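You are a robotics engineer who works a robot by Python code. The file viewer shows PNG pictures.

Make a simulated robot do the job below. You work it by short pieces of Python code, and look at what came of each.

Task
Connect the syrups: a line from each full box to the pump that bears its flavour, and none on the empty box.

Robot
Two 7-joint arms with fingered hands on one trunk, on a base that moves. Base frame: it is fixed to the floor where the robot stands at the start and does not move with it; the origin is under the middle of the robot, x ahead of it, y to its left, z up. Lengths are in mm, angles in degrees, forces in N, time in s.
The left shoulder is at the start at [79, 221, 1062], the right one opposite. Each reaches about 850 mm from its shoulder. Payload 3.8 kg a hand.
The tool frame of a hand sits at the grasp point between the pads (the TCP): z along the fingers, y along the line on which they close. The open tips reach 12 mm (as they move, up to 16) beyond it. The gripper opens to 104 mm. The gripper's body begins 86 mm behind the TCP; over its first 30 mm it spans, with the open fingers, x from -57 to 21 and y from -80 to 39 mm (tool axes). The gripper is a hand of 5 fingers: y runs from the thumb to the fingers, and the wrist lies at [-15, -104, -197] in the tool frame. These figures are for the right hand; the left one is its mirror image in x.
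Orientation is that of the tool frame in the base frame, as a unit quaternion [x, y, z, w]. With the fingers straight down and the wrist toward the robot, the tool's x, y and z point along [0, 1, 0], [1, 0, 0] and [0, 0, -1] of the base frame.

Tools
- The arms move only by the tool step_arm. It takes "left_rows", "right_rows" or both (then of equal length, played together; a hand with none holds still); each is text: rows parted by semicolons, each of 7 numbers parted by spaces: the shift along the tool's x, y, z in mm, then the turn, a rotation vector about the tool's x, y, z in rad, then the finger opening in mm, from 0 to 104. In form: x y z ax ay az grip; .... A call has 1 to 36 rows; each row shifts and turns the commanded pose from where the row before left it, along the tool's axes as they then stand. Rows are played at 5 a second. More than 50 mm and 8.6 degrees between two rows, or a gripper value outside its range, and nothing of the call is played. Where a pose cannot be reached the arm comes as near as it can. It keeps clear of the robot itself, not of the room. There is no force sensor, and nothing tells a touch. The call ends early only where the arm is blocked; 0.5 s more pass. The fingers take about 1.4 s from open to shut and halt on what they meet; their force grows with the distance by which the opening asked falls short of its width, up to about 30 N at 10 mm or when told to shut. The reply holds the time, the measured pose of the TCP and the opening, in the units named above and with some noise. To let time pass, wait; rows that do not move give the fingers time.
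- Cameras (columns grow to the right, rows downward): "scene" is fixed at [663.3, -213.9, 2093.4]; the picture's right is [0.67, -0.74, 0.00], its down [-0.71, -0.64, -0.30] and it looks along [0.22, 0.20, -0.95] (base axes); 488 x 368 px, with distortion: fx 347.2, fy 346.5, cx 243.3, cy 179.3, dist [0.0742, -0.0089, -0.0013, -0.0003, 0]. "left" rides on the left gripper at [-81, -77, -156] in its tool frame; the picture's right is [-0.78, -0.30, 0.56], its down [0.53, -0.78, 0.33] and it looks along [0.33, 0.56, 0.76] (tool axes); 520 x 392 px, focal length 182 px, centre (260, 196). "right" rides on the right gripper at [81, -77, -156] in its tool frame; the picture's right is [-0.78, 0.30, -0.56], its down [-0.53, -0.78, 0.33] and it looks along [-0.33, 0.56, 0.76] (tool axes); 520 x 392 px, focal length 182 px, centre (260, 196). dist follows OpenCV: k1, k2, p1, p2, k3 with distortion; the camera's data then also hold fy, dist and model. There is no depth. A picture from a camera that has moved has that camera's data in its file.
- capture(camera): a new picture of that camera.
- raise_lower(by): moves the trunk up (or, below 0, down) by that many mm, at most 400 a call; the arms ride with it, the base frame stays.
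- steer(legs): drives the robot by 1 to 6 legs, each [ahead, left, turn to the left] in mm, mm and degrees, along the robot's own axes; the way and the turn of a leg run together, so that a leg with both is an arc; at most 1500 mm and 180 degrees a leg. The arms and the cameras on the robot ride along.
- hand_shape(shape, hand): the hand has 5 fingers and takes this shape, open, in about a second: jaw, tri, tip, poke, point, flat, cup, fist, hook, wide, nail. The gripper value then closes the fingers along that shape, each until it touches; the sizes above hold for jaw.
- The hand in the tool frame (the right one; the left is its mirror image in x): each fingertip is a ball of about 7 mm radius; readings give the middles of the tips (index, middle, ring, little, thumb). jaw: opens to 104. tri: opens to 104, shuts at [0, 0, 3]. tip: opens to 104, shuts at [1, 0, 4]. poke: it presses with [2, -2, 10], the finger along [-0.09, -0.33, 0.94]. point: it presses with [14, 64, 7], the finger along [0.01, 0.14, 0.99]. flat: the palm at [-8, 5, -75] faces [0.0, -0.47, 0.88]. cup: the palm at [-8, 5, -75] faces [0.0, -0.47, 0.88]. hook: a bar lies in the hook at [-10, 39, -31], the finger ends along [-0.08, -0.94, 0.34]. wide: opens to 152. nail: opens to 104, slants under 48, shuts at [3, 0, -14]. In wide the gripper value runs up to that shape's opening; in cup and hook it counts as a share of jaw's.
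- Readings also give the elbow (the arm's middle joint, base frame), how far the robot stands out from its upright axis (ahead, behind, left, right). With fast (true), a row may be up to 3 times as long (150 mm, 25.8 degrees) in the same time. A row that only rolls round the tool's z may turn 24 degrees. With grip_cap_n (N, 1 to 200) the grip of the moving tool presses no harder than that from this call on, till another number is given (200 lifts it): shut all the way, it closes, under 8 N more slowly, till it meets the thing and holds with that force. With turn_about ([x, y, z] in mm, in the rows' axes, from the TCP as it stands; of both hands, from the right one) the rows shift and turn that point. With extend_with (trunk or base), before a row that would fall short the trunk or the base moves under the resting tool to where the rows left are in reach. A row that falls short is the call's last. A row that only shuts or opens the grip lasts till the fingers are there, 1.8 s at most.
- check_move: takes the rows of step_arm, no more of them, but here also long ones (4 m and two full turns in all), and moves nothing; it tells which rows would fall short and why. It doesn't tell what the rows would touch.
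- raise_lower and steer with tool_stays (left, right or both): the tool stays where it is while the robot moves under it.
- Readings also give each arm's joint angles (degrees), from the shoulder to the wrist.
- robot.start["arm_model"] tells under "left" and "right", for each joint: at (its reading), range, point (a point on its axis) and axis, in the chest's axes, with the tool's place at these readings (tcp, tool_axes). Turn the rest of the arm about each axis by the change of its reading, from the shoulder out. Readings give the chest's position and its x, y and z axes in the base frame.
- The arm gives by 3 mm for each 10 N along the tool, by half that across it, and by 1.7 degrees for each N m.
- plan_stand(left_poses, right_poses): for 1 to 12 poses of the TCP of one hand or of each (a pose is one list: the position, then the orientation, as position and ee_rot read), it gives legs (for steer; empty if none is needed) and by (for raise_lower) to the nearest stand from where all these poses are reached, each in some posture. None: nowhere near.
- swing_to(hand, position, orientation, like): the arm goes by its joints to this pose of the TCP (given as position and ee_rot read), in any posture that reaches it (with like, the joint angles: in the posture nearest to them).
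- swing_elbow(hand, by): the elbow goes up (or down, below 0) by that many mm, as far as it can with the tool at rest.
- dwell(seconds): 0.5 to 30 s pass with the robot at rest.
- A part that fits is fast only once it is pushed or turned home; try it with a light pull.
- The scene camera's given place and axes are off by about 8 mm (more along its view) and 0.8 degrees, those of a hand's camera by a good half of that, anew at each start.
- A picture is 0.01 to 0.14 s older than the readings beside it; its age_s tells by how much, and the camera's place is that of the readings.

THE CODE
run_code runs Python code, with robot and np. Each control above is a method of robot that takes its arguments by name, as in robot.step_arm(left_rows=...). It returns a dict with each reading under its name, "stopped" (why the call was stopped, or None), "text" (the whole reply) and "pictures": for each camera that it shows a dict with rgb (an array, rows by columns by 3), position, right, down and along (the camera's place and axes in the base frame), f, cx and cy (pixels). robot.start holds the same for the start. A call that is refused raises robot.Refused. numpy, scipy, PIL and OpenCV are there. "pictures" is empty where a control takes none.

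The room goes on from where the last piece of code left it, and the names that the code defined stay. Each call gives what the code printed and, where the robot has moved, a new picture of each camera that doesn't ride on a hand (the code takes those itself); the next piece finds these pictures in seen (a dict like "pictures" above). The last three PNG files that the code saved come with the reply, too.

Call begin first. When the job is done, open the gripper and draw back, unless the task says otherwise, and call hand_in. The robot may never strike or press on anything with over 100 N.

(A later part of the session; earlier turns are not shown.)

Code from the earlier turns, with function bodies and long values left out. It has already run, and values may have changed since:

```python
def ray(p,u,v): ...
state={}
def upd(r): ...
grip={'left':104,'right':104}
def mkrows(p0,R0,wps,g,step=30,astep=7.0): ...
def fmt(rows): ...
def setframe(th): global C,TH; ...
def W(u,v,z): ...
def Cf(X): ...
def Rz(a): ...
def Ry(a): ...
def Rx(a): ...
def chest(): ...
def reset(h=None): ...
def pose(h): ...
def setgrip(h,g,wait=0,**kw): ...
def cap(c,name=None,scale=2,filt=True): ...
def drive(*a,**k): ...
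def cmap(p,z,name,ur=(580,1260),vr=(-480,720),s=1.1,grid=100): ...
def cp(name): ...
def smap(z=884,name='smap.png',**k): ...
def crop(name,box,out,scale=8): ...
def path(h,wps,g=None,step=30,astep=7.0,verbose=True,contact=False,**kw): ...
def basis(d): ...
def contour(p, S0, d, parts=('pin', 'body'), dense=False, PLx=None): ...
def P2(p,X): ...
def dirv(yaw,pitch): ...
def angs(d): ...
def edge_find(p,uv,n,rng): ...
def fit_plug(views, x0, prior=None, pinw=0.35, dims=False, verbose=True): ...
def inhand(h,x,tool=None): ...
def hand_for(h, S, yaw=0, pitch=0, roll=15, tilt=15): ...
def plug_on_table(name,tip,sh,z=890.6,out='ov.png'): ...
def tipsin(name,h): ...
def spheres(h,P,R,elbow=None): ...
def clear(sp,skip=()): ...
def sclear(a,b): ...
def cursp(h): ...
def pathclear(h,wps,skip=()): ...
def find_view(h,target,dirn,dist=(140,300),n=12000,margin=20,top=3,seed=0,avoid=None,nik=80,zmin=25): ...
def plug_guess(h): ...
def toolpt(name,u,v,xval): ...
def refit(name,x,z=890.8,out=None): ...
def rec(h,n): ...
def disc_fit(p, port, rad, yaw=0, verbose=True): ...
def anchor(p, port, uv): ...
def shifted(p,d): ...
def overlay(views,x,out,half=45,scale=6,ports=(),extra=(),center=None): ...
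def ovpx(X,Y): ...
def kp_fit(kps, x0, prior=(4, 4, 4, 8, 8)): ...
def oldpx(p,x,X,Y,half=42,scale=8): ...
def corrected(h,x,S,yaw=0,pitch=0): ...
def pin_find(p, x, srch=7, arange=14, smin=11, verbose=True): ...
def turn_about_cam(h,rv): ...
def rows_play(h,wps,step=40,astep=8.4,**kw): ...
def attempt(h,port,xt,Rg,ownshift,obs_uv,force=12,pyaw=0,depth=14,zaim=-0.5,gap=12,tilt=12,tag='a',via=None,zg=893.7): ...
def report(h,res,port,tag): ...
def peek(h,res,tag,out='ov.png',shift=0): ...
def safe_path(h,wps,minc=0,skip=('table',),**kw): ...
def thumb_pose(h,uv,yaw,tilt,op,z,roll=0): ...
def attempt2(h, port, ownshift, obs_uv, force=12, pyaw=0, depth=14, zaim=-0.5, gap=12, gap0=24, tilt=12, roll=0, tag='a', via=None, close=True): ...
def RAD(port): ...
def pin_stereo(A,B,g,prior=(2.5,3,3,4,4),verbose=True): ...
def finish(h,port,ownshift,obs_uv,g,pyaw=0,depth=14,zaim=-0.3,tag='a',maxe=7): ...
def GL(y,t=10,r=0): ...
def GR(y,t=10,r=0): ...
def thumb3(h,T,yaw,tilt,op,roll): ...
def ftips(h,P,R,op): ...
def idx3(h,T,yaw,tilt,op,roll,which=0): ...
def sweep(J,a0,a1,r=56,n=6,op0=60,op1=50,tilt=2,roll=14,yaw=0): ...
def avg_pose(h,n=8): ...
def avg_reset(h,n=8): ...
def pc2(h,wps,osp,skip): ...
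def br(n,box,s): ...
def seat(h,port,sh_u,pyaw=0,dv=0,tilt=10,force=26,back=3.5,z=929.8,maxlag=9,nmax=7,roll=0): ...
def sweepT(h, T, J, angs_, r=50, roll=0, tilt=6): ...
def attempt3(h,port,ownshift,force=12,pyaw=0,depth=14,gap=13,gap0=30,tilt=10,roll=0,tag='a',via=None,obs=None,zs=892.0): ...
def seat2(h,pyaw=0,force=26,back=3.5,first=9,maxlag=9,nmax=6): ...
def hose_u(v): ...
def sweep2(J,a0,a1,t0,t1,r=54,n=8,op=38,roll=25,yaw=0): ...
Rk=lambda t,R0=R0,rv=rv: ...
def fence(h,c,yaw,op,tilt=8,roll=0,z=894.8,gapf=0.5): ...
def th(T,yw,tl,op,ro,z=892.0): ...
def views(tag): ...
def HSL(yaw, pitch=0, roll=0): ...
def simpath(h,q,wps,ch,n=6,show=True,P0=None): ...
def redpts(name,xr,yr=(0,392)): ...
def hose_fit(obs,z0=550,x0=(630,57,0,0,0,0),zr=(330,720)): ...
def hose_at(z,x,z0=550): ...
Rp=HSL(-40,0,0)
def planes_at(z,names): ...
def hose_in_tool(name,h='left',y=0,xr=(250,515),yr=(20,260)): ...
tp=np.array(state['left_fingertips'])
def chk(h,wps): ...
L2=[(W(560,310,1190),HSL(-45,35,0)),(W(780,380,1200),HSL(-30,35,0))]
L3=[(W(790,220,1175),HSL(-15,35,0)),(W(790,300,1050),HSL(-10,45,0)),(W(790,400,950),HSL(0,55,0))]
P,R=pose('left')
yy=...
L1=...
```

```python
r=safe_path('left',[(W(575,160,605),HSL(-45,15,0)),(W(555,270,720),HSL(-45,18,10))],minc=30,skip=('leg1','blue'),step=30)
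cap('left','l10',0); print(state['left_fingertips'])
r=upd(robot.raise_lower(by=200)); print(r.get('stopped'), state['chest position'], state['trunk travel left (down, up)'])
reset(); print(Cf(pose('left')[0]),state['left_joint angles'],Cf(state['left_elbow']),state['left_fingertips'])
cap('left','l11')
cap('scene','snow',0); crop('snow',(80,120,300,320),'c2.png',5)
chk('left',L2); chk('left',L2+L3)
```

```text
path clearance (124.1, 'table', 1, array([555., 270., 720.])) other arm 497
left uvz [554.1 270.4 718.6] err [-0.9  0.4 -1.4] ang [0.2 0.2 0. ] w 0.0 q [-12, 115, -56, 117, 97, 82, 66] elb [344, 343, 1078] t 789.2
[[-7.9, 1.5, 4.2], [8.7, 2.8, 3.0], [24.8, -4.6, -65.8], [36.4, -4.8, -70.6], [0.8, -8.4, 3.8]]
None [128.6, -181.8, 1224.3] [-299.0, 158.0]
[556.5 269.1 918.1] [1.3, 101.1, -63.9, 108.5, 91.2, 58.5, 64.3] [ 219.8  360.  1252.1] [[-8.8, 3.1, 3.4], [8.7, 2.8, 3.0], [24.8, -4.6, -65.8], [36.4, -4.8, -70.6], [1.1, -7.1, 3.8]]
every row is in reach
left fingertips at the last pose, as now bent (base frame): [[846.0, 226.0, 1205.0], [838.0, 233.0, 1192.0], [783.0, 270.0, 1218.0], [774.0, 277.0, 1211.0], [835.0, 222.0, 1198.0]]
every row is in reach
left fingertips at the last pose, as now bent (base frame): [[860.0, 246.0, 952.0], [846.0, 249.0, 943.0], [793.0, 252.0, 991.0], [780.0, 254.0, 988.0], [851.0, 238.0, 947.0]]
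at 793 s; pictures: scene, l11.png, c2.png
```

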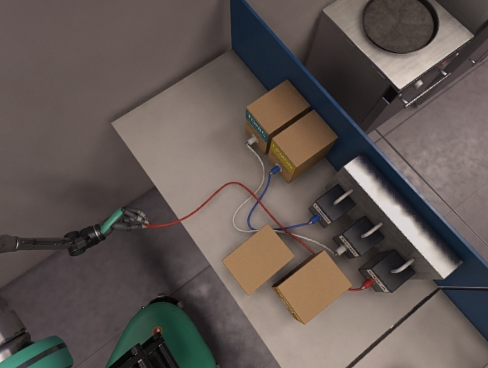

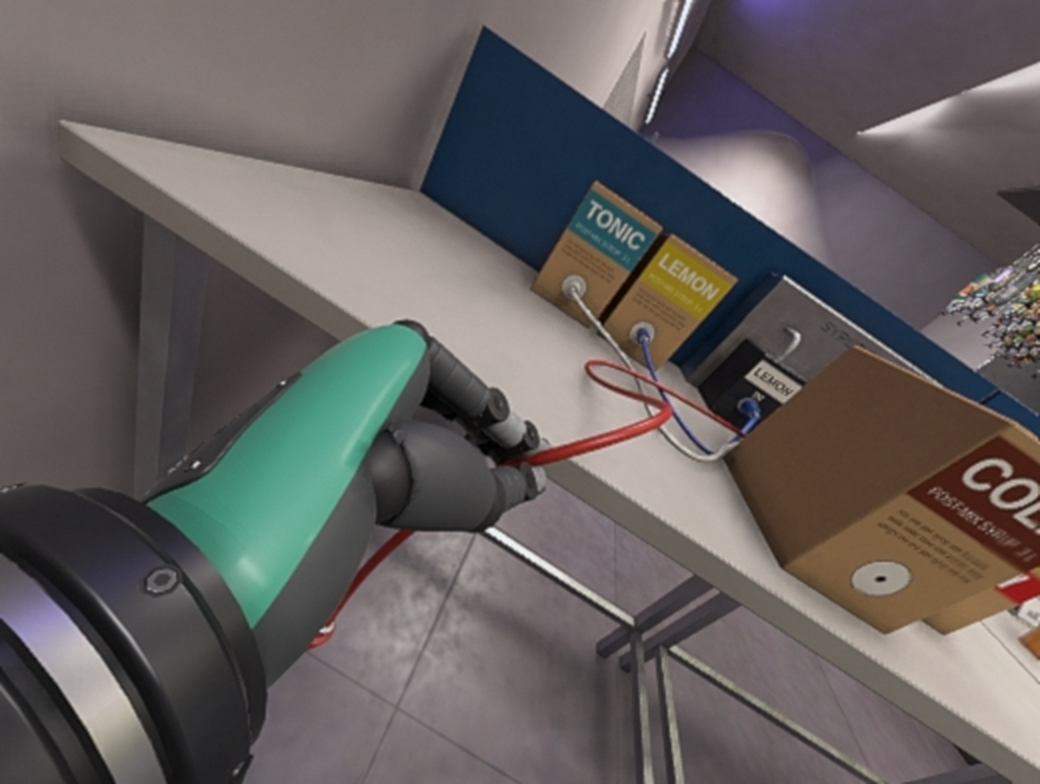

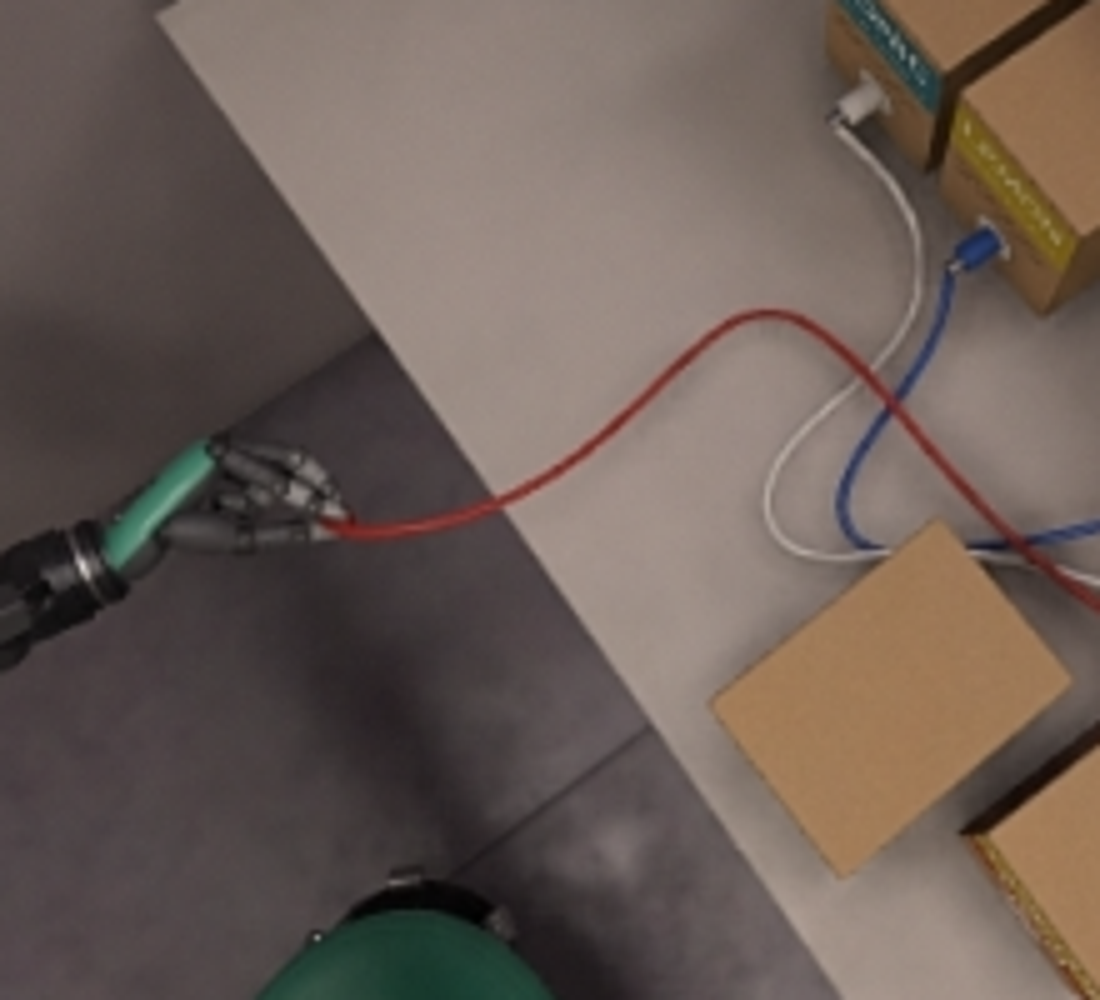

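```python
r=safe_path('left',[(W(560,320,1200),HSL(-45,30,0))],minc=30,skip=('leg1','blue'),step=35)
cap('left','l12'); print(state['left_fingertips'])
cap('scene','snow',0); crop('snow',(60,100,300,320),'c2.png',5)
```

```text
path clearance (89.9, 'table', 1, array([557., 274., 944.])) other arm 508
   !! large error
left uvz [ 562.3  326.3 1201.1] err [2.3 6.3 1.1] ang [-0.3  0.  -0.2] w 0.0 q [35, 147, -59, 121, 47, 24, 141] elb [96, 250, 1430] t 795.9
[[-8.8, 3.1, 3.4], [9.7, 2.8, 4.2], [24.8, -4.6, -65.8], [36.4, -4.8, -70.6], [1.1, -7.1, 3.8]]
at 796 s; pictures: scene, l12.png, c2.png
```

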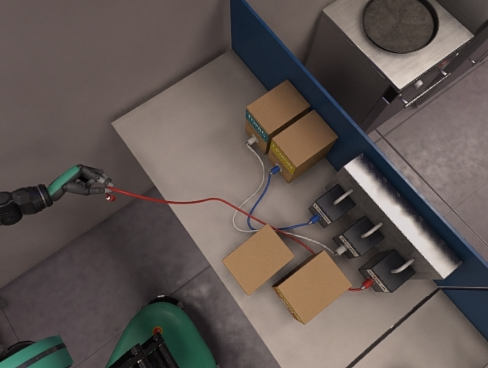

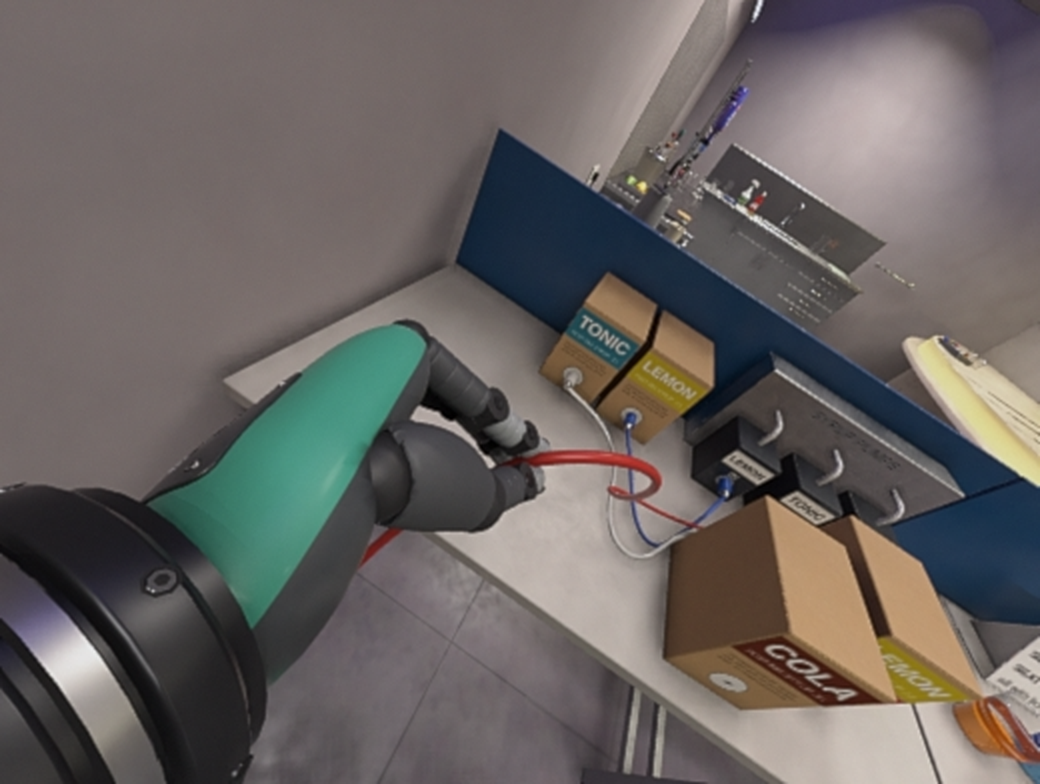

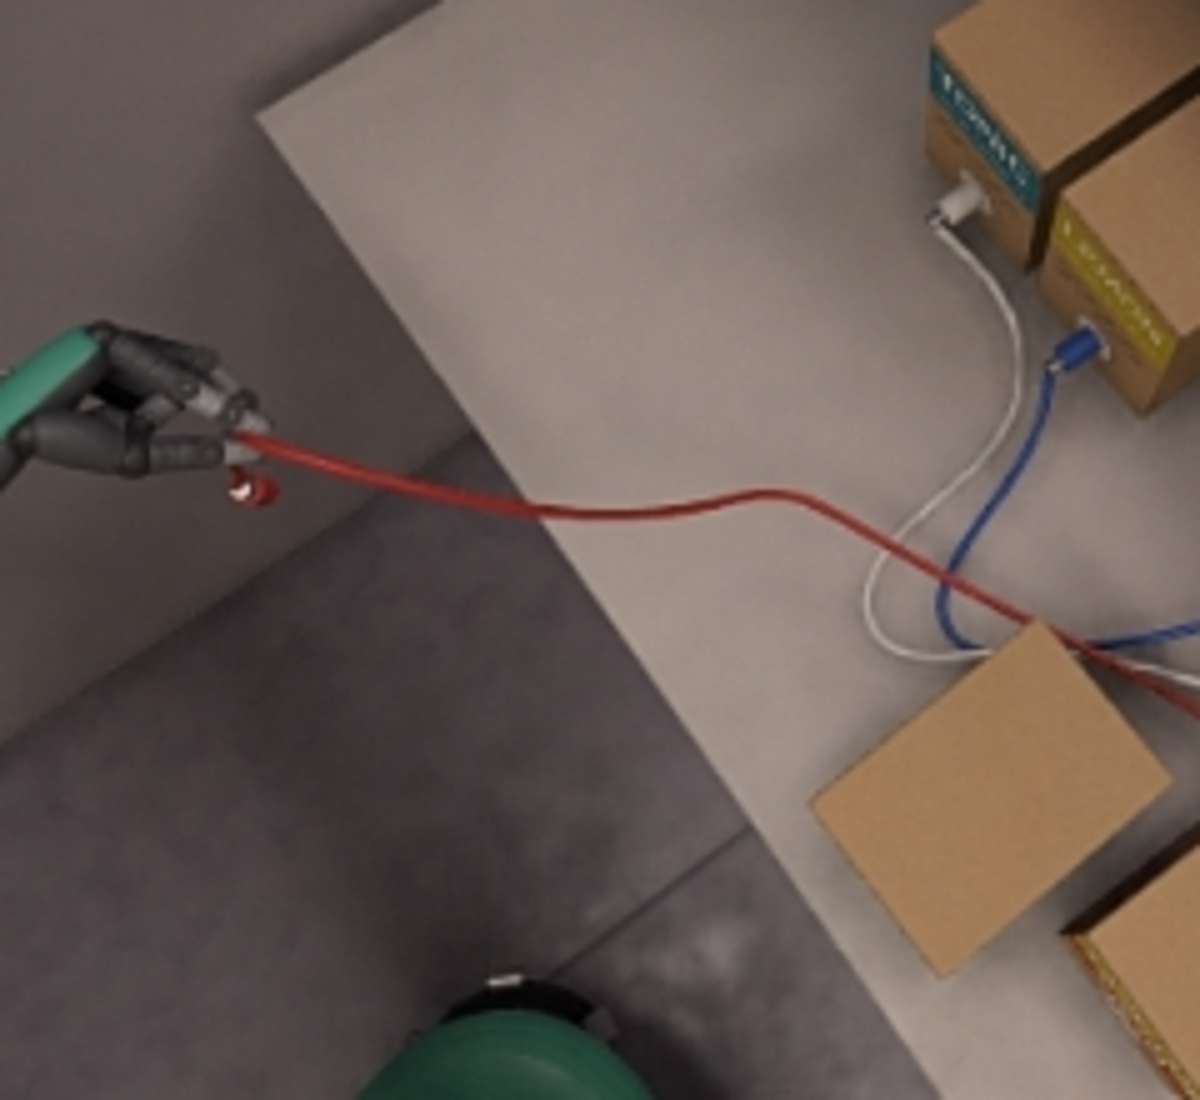

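```python
print(state['stands out'])
r=drive(220,-50,0)
print(Cf(pose('left')[0]),Cf(pose('right')[0]),state['left_fingertips'])
cap('left','l13')
cap('scene','snow',0); crop('snow',(60,60,300,320),'c2.png',4)
M1=[(W(800,330,1200),HSL(-25,35,0))]
M2=[(W(810,290,1160),HSL(-15,40,0)),(W(820,380,1060),HSL(-10,50,0)),(W(840,490,940),HSL(0,60,0))]
chk('left',M1); chk('left',M1+M2); pathclear('left',M1+M2,skip=('leg1','blue'))
```

```text
[407.0, 390.0, 583.0, 478.0]
robot [218.3 -50.9  -0.5] out [407.0, 373.0, 582.0, 478.0]
[ 614.   428.5 1199.2] [ 519.9 -276.5 1099. ] [[-8.8, 3.1, 3.4], [9.7, 2.8, 4.2], [24.8, -4.6, -65.8], [36.4, -4.8, -70.6], [1.1, -7.1, 3.8]]
every row is in reach
left fingertips at the last pose, as now bent (base frame): [[857.0, 172.0, 1206.0], [849.0, 178.0, 1192.0], [791.0, 211.0, 1219.0], [781.0, 217.0, 1212.0], [847.0, 167.0, 1198.0]]
every row is in reach
left fingertips at the last pose, as now bent (base frame): [[927.0, 325.0, 942.0], [913.0, 328.0, 933.0], [863.0, 330.0, 986.0], [851.0, 332.0, 984.0], [918.0, 317.0, 937.0]]
path clearance (39.0, 'table', 0, array([840., 490., 940.])) other arm 294
at 802 s; pictures: scene, l13.png, c2.png
```

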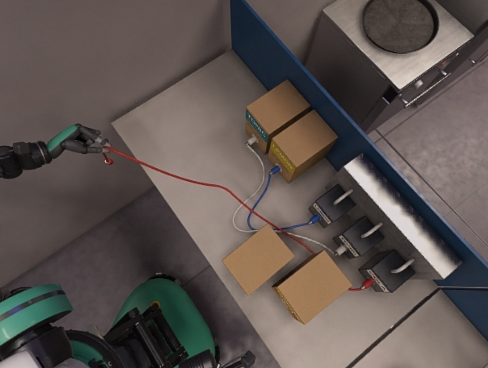

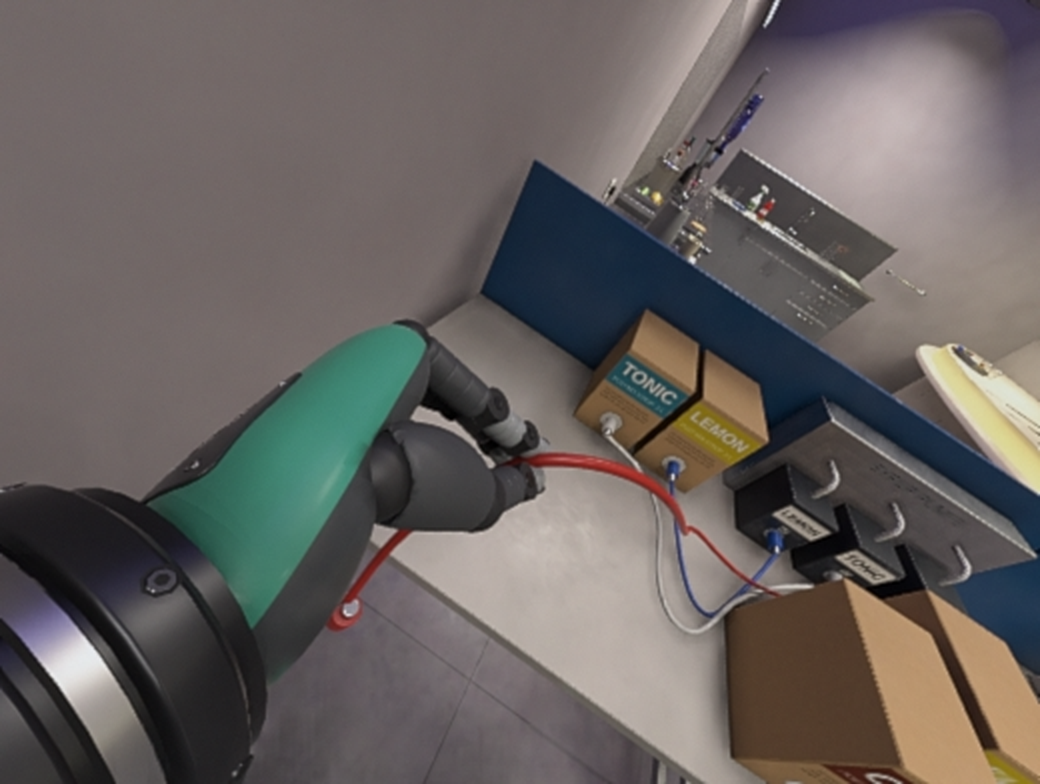

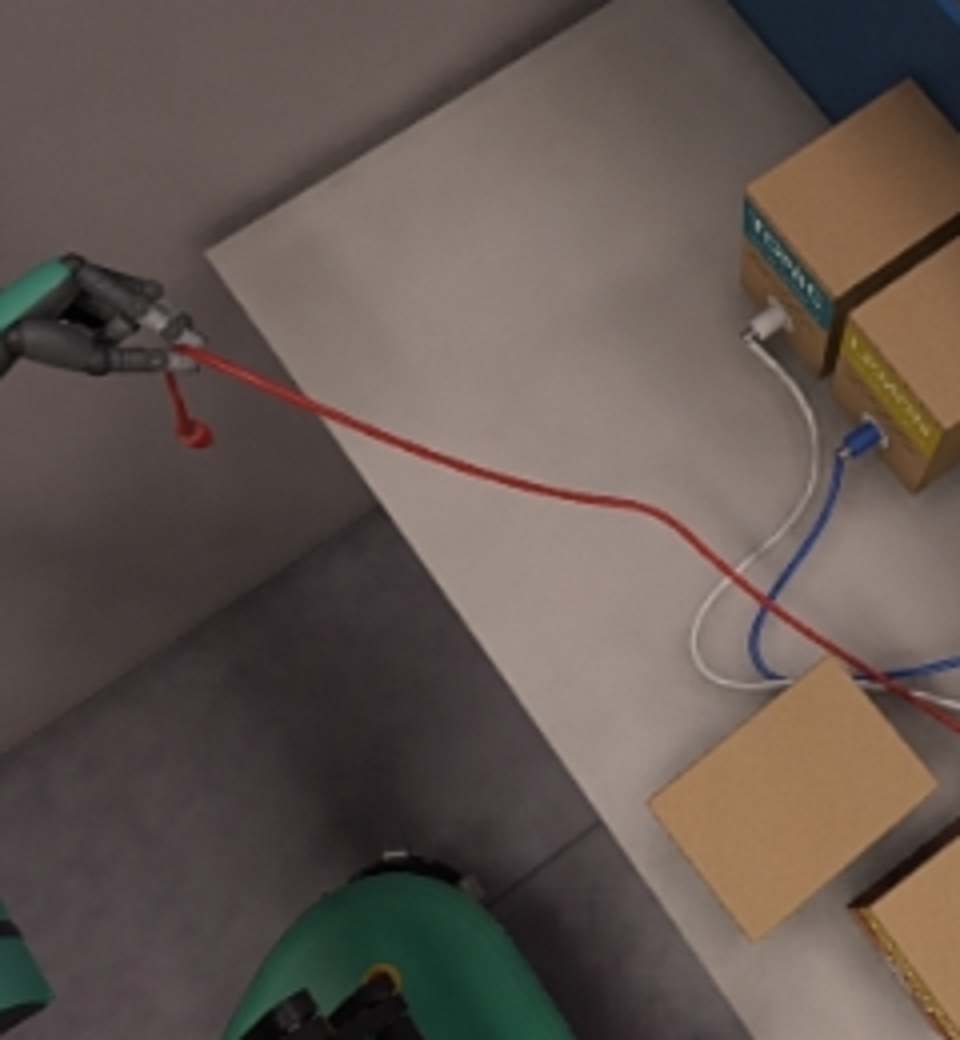

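```python
def tri2(a,b):
    # (name,px,py,scale)
    A=np.zeros((3,3));B=np.zeros(3);rs=[]
    for n,x,y,s in (a,b):
        o,d=ray(cp(n),(x+.5)/s-.5,(y+.5)/s-.5); d=d/np.linalg.norm(d); M=np.eye(3)-np.outer(d,d); A+=M;B+=M@o; rs.append((o,M))
    X=np.linalg.solve(A,B); return Cf(X),[round(float(np.linalg.norm(M@(X-o))),1) for o,M in rs]
print(tri2(('l13',349,607,2),('snow',60+187/4,60+428/4,1)))
r=safe_path('left',[(W(720,400,1215),HSL(-38,32,0)),(W(810,320,1205),HSL(-25,35,0))],minc=30,skip=('leg1','blue'),step=25)
upd(robot.dwell(seconds=0.5))
cap('left','l14'); print(state['left_fingertips'])
cap('scene','snow',0); crop('snow',(80,40,340,280),'c2.png',4)
```

```text
(array([ 564.5,  469.1, 1015.9]), [4.8, 4.8])
path clearance (153.8, 'wallL', 7, array([ 624.,  426., 1201.])) other arm 356
left uvz [ 811.6  319.3 1207. ] err [ 1.6 -0.7  2. ] ang [-0.2 -0.   0.1] w 0.0 q [-6, 128, 6, 113, 54, -38, 153] elb [314, 400, 1399] t 808.7
[[-8.8, 3.1, 3.4], [9.7, 2.8, 4.2], [24.8, -4.6, -65.8], [36.4, -4.8, -70.6], [1.1, -7.1, 3.8]]
at 810 s; pictures: scene, l14.png, c2.png
```

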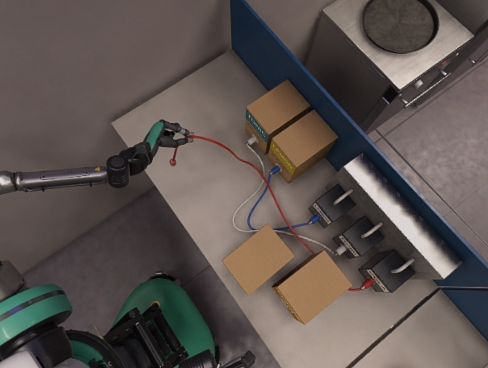

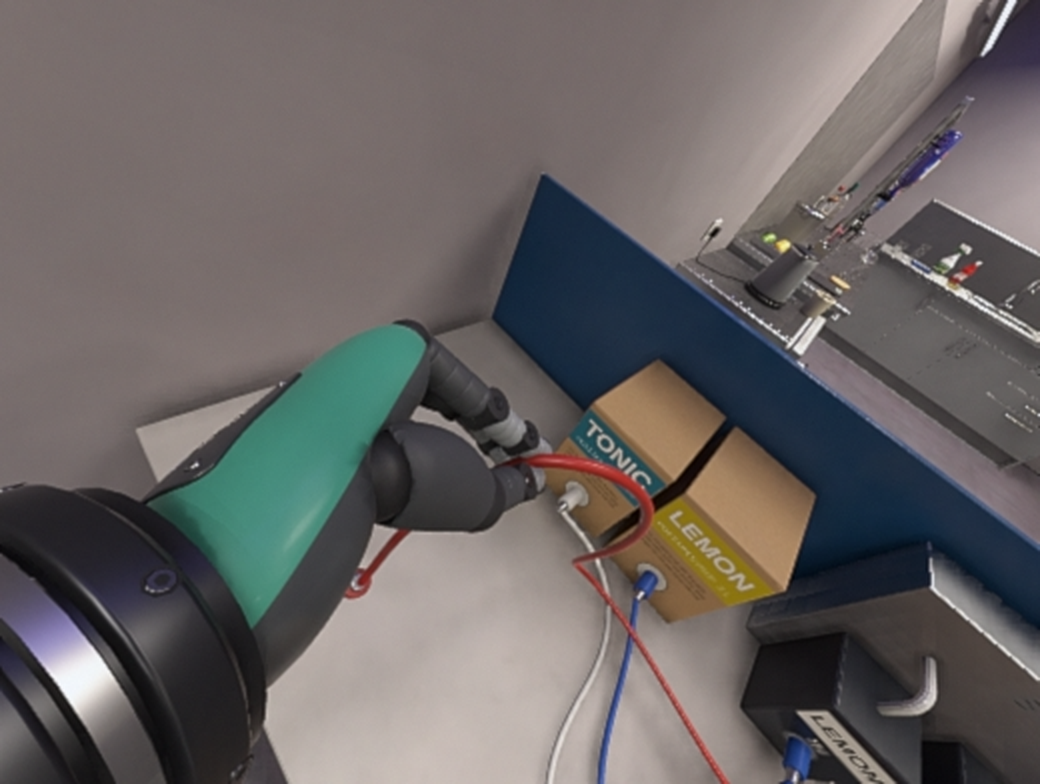

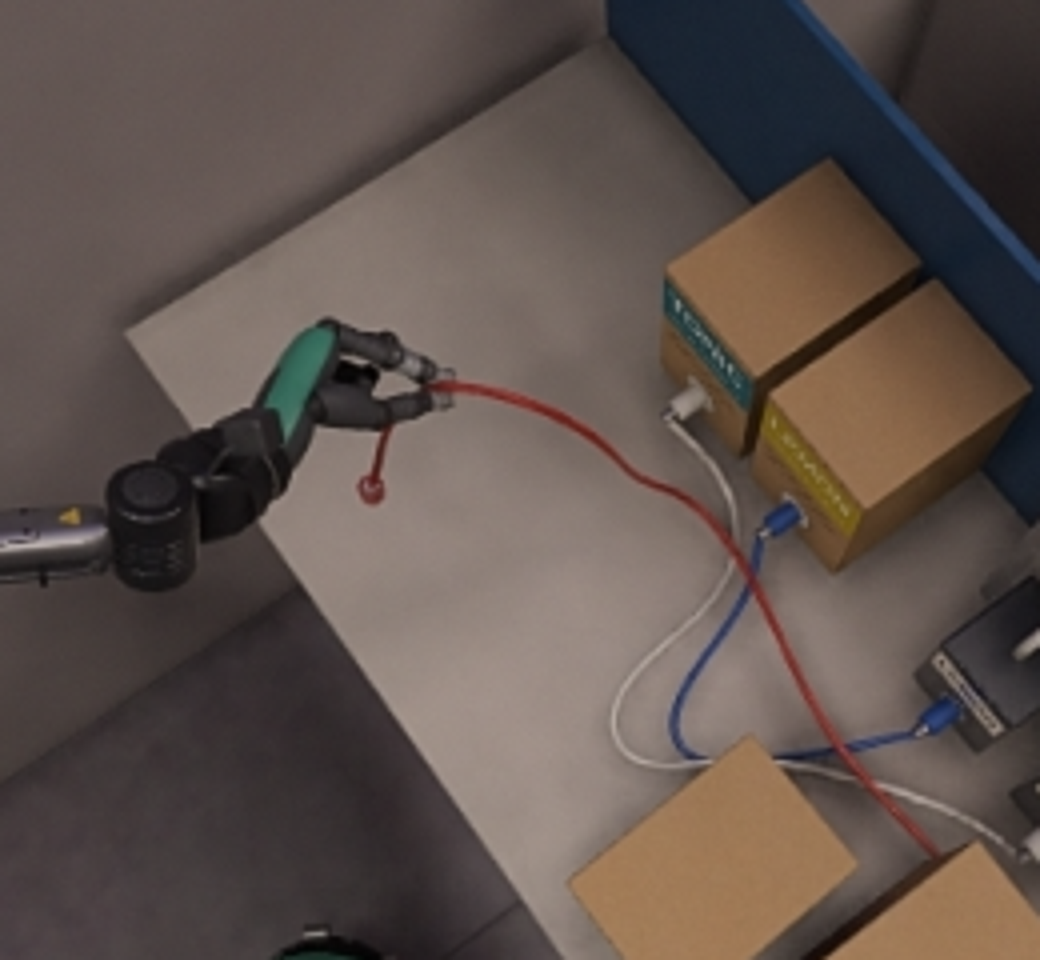

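```python
cl=tri2(('l14',358,580,2),('snow',80+373/4,40+484/4,1)); print(cl)
N1=[(W(835,290,1160),HSL(-20,38,0)),(W(838,310,1135),HSL(-18,40,0)),(W(840,380,1095),HSL(-12,45,0)),(W(845,455,1030),HSL(-8,52,0))]
N2=[(W(855,500,950),HSL(0,58,0))]
if chk('left',N1+N2):
    r=safe_path('left',N1,minc=30,skip=('leg1','blue'),step=18)
    cap('left','l15'); print(state['left_fingertips'])
    cap('scene','snow',0); crop('snow',(80,40,340,280),'c2.png',4)
```

```text
(array([ 748.3,  354.3, 1033.7]), [2.4, 2.4])
every row is in reach
left fingertips at the last pose, as now bent (base frame): [[943.0, 333.0, 951.0], [929.0, 336.0, 942.0], [878.0, 339.0, 993.0], [865.0, 340.0, 991.0], [934.0, 325.0, 946.0]]
path clearance (129.0, 'table', 0, array([ 845.,  455., 1030.])) other arm 316
left uvz [ 842.9  455.2 1030.2] err [-2.1  0.2  0.2] ang [-0.1  0.   0. ] w 0.0 q [-43, 127, 17, 87, 57, -43, 148] elb [407, 395, 1329] t 816.4
[[-8.8, 3.1, 3.4], [9.7, 2.8, 4.2], [24.8, -4.6, -65.8], [36.4, -4.8, -70.6], [1.1, -7.1, 3.8]]
at 816 s; pictures: scene, l15.png, c2.png
```

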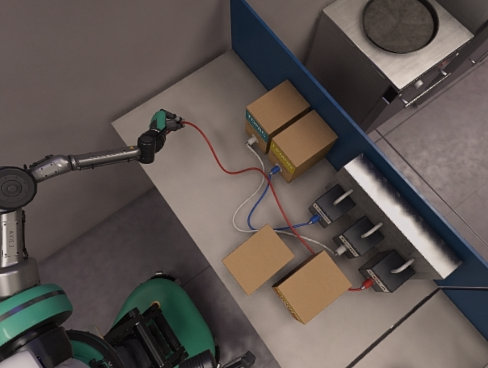

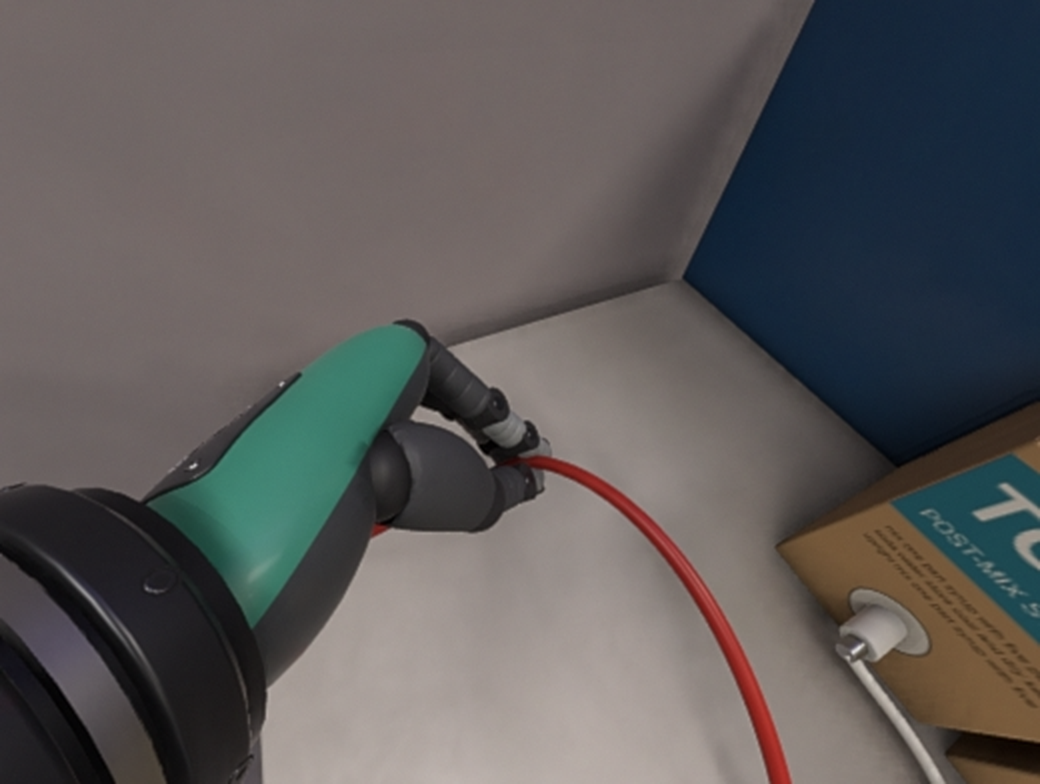

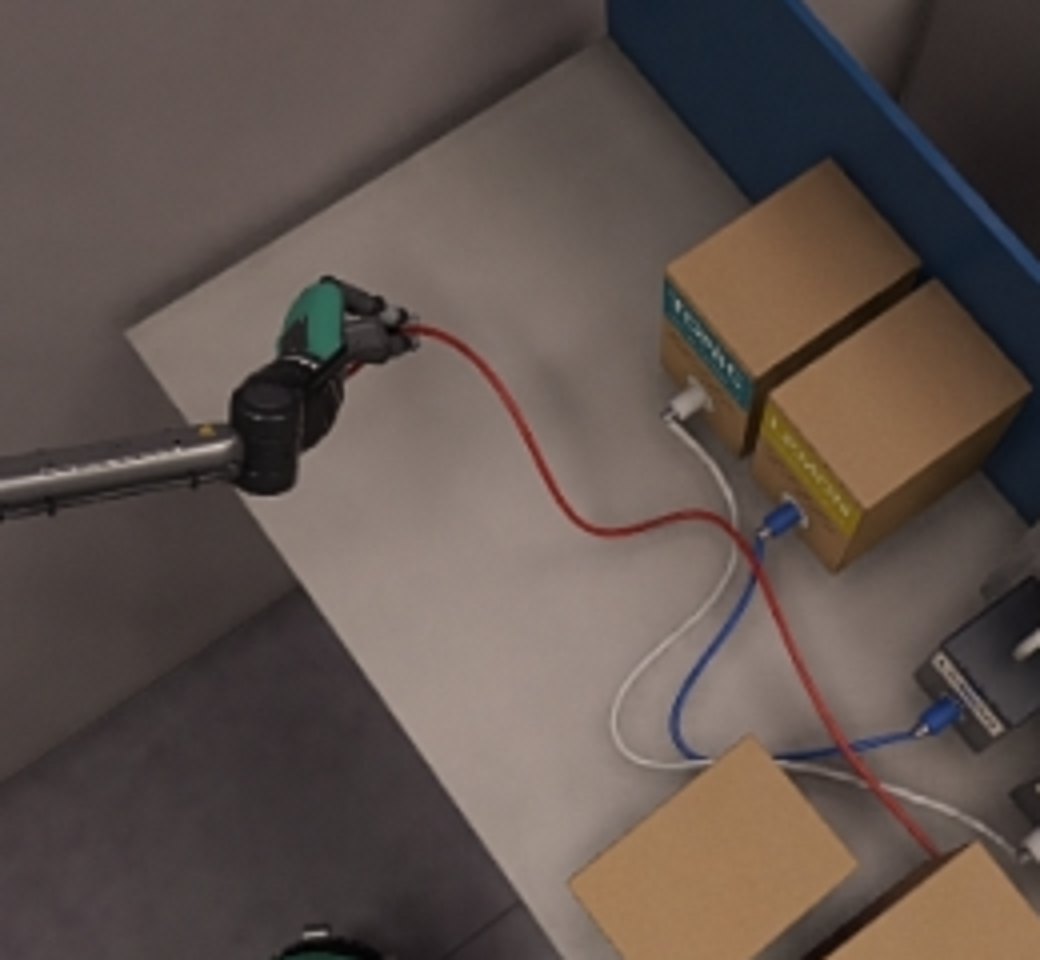

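```python
r=safe_path('left',[(W(850,470,1015),HSL(-35,48,0))],minc=30,skip=('leg1','blue'),step=18,astep=6)
cap('left','l15'); print(state['left_fingertips'])
cap('scene','snow',0); crop('snow',(80,40,340,280),'c2.png',4)
```

```text
path clearance (114.0, 'table', 0, array([ 850.,  470., 1015.])) other arm 466
left uvz [ 850.3  469.6 1016.2] err [ 0.3 -0.4  1.2] ang [-0.1 -0.1 -0. ] w 0.0 q [-42, 126, 4, 78, 65, -4, 125] elb [399, 406, 1324] t 817.9
[[-8.8, 3.1, 3.4], [9.7, 2.8, 4.2], [24.8, -4.6, -65.8], [36.4, -4.8, -70.6], [1.1, -7.1, 3.8]]
at 818 s; pictures: scene, l15.png, c2.png
```

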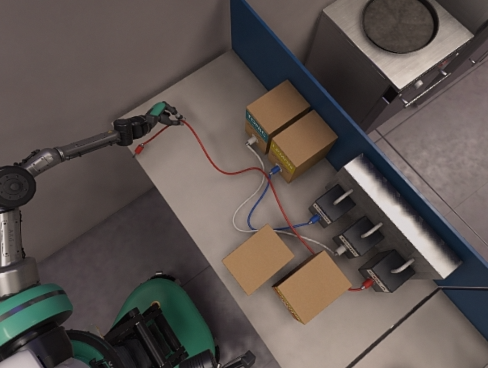

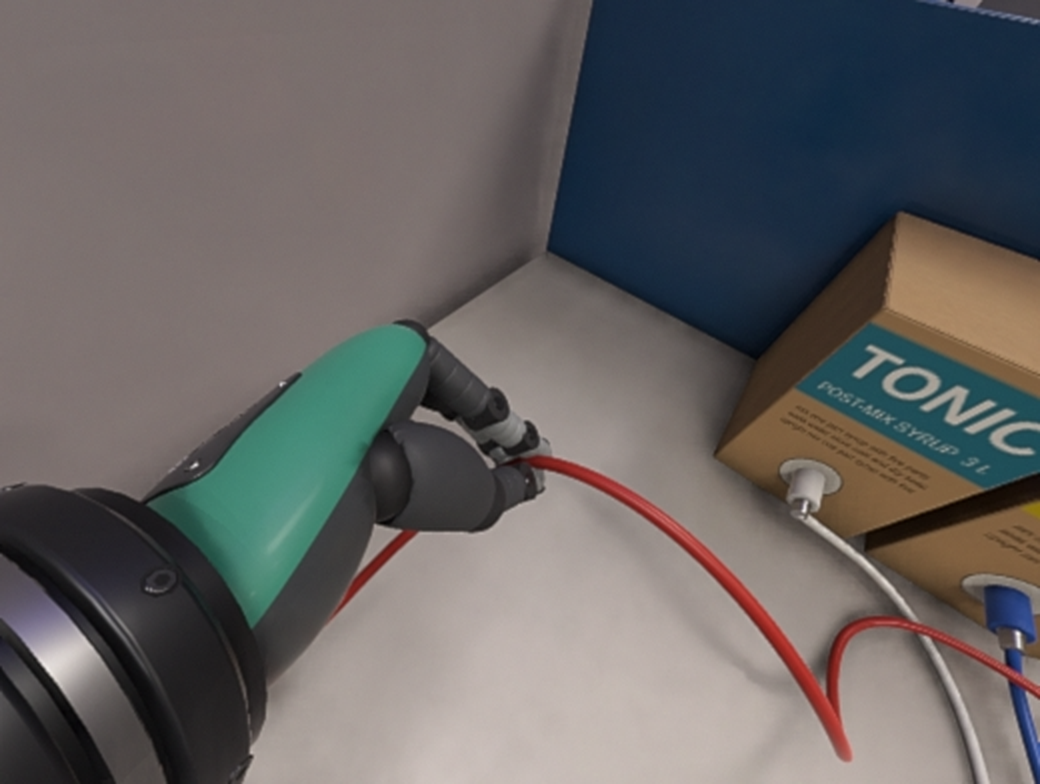

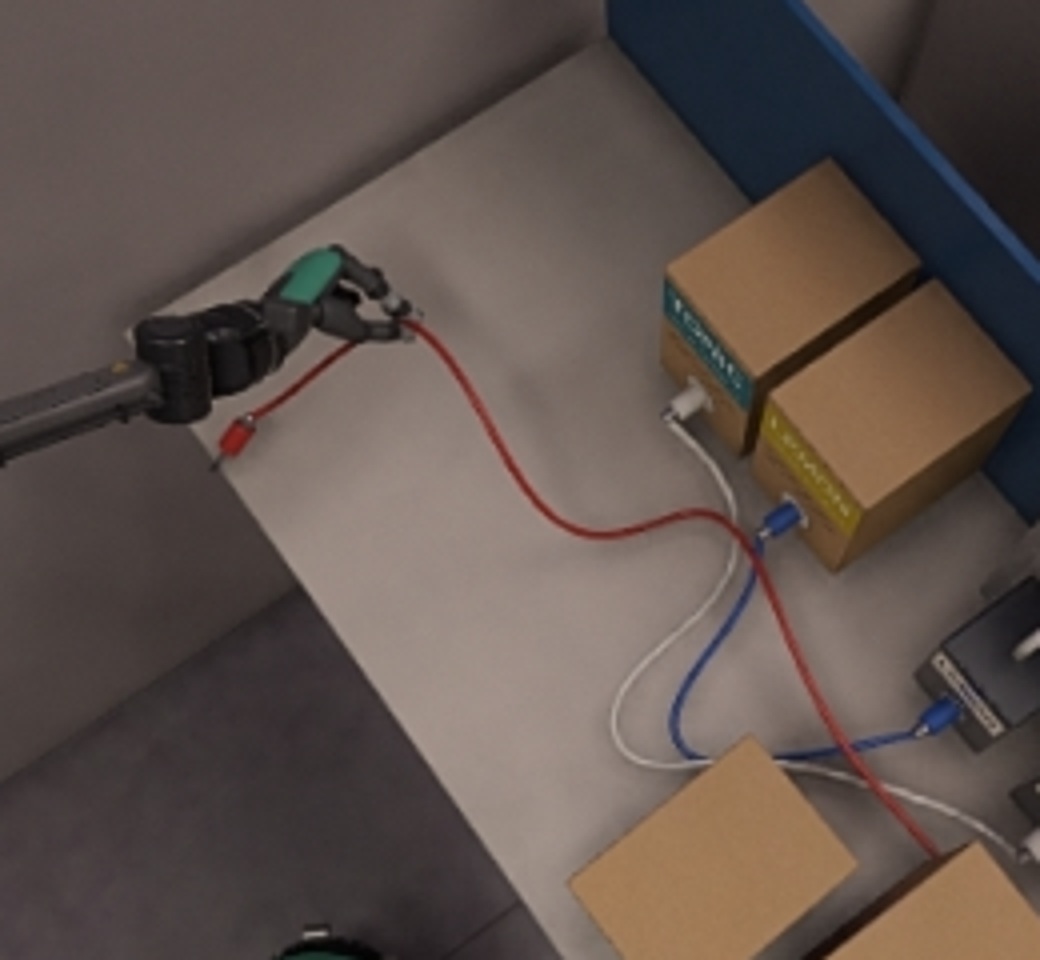

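```python
cmap(cp('sstart'),886,'m0.png',ur=(600,1240),vr=(-480,700),s=0.9)
cmap(cp('snow'),886,'m1.png',ur=(600,1240),vr=(-480,700),s=0.9)
```

```text
at 818 s; pictures: m0.png, m1.png
```

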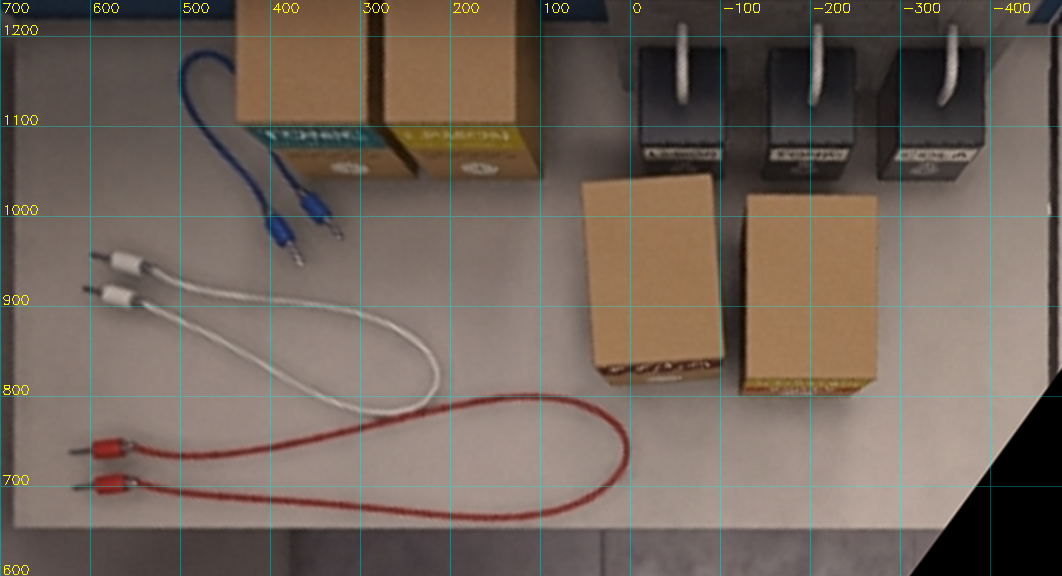

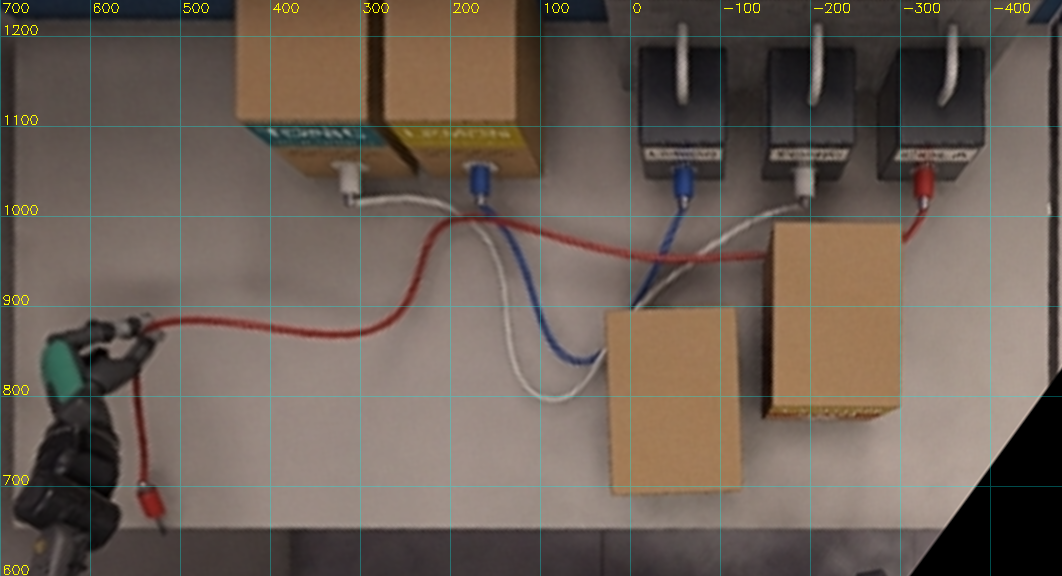

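```python
def HSR(yaw,pitch=0,roll=0):
    R0=np.array([[0,0,1],[0,-1,0],[1,0,0.]]).T
    return C@Rz(yaw)@Ry(pitch)@Rx(roll)@R0
print(np.linalg.det(HSR(0)),np.round(C.T@HSR(0,90)-C.T@GR(0,0,0),2))
cmap(cp('snow'),1069,'m1.png',ur=(640,1060),vr=(-340,80),s=2.2,grid=50)
print(Cf(pose('right')[0]),state['right_joint angles'])
RP=HSR(1,32)
wps=[(W(600,-150,1020),HSR(0,55)),(W(665,-54,935),RP),(W(790,-42,935),RP)]
chk('right',wps); pathclear('right',wps[:2],skip=('leg1','blue'))
q=simpath('right',state['right_joint angles'],wps,chest())
```

```text
1.0 [[0. 0. 0.]
 [0. 0. 0.]
 [0. 0. 0.]]
[ 519.9 -276.5 1099. ] [134.5, 46.3, -116.1, 132.2, -66.2, 115.5, 7.5]
every row is in reach
right fingertips at the last pose, as now bent (base frame): [[770.0, -226.0, 940.0], [761.0, -224.0, 926.0], [711.0, -171.0, 943.0], [699.0, -168.0, 938.0], [777.0, -151.0, 934.0]]
path clearance (7.0, 'cola', 0, array([665., -54., 935.])) other arm 350
[ 600. -150. 1020.] [ 130.    9. -124.  128.  -93.   95.   30.] err 0.0 elb [ 496. -299. 1382.] (76.8, 'cola', 0)
[665. -54. 935.] [ 105.  -14. -132.  100. -115.  104.   46.] err 0.0 elb [ 528. -185. 1256.] (7.0, 'cola', 0)
[790. -42. 935.] [  95.  -10. -127.   74. -130.   97.   24.] err 0.0 elb [ 534. -203. 1209.] (-46.0, 'cola', 3)
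at 818 s; pictures: scene, m1.png
```

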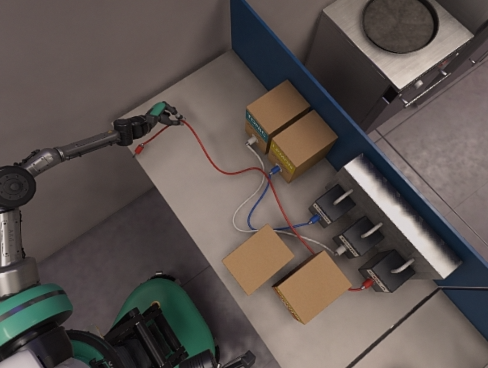

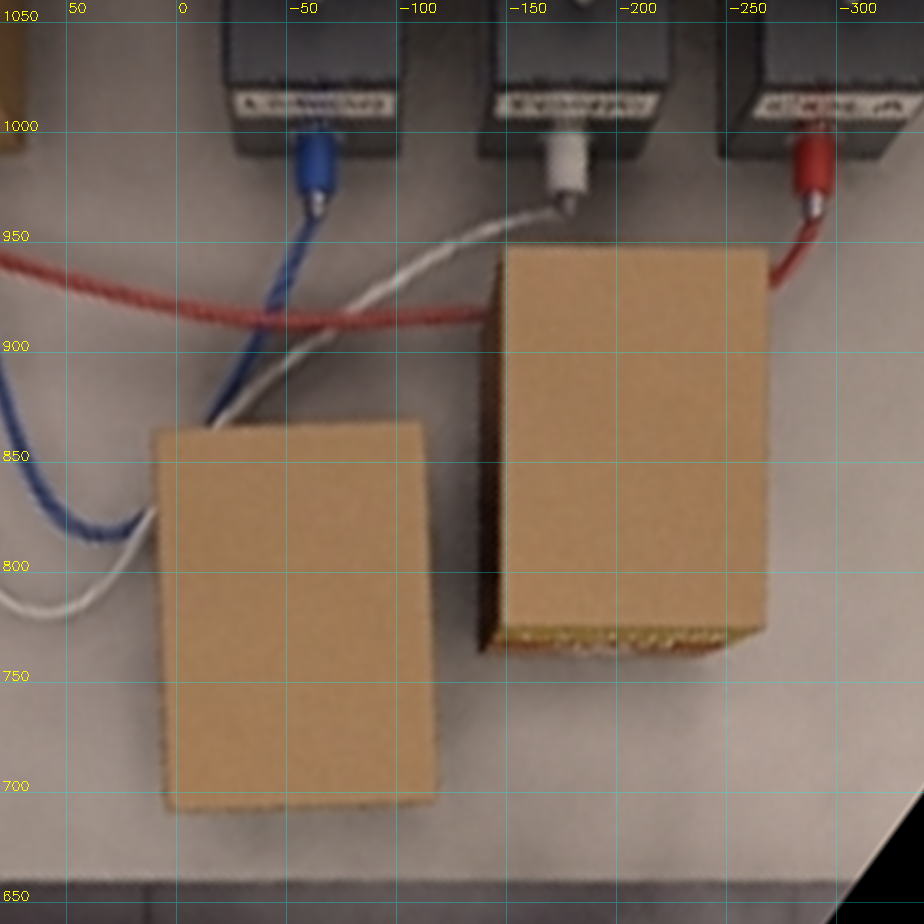

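```python
grip['right']=70
RP=HSR(0,32)
r=safe_path('right',[(W(600,-150,1020),HSR(0,55)),(W(655,-57,932),RP)],minc=5,skip=('leg1','blue'),step=40,grip_cap_n=200)
avg_reset('right',4)
cap('right','r1')
r=path('right',[(W(680,-57,932),RP),(W(705,-54,932),RP)],step=6,contact=True)
print(state['right_fingertips'])
cap('right','r2')
smap(z=1069,name='m1.png',ur=(640,1060),vr=(-340,80),s=2.2,grid=50)
```

```text
path clearance (17.0, 'cola', 0, array([655., -57., 932.])) other arm 350
right uvz [654.9 -55.3 932.6] err [-0.1  1.7  0.6] ang [-0.1  0.2  0.3] w 69.4 q [98, -9, -127, 100, -121, 111, 45] elb [536, -204, 1228] t 820.4
right avg - est [-0.   0.5  0.2] [-0.   0.1  0.1] t 820.4
right uvz [698.1 -55.3 931. ] err [-6.9 -1.3 -1. ] ang [-0.1  0.4 -0.5] w 71.2 q [88, -2, -119, 93, -138, 114, 31] elb [537, -240, 1182] t 822.9
[[8.6, 43.3, 3.2], [-8.7, 42.0, 3.9], [-24.5, -7.4, -54.6], [-35.9, -8.6, -61.7], [-1.2, -43.2, 3.3]]
at 823 s; pictures: scene, r1.png, r2.png, m1.png
```

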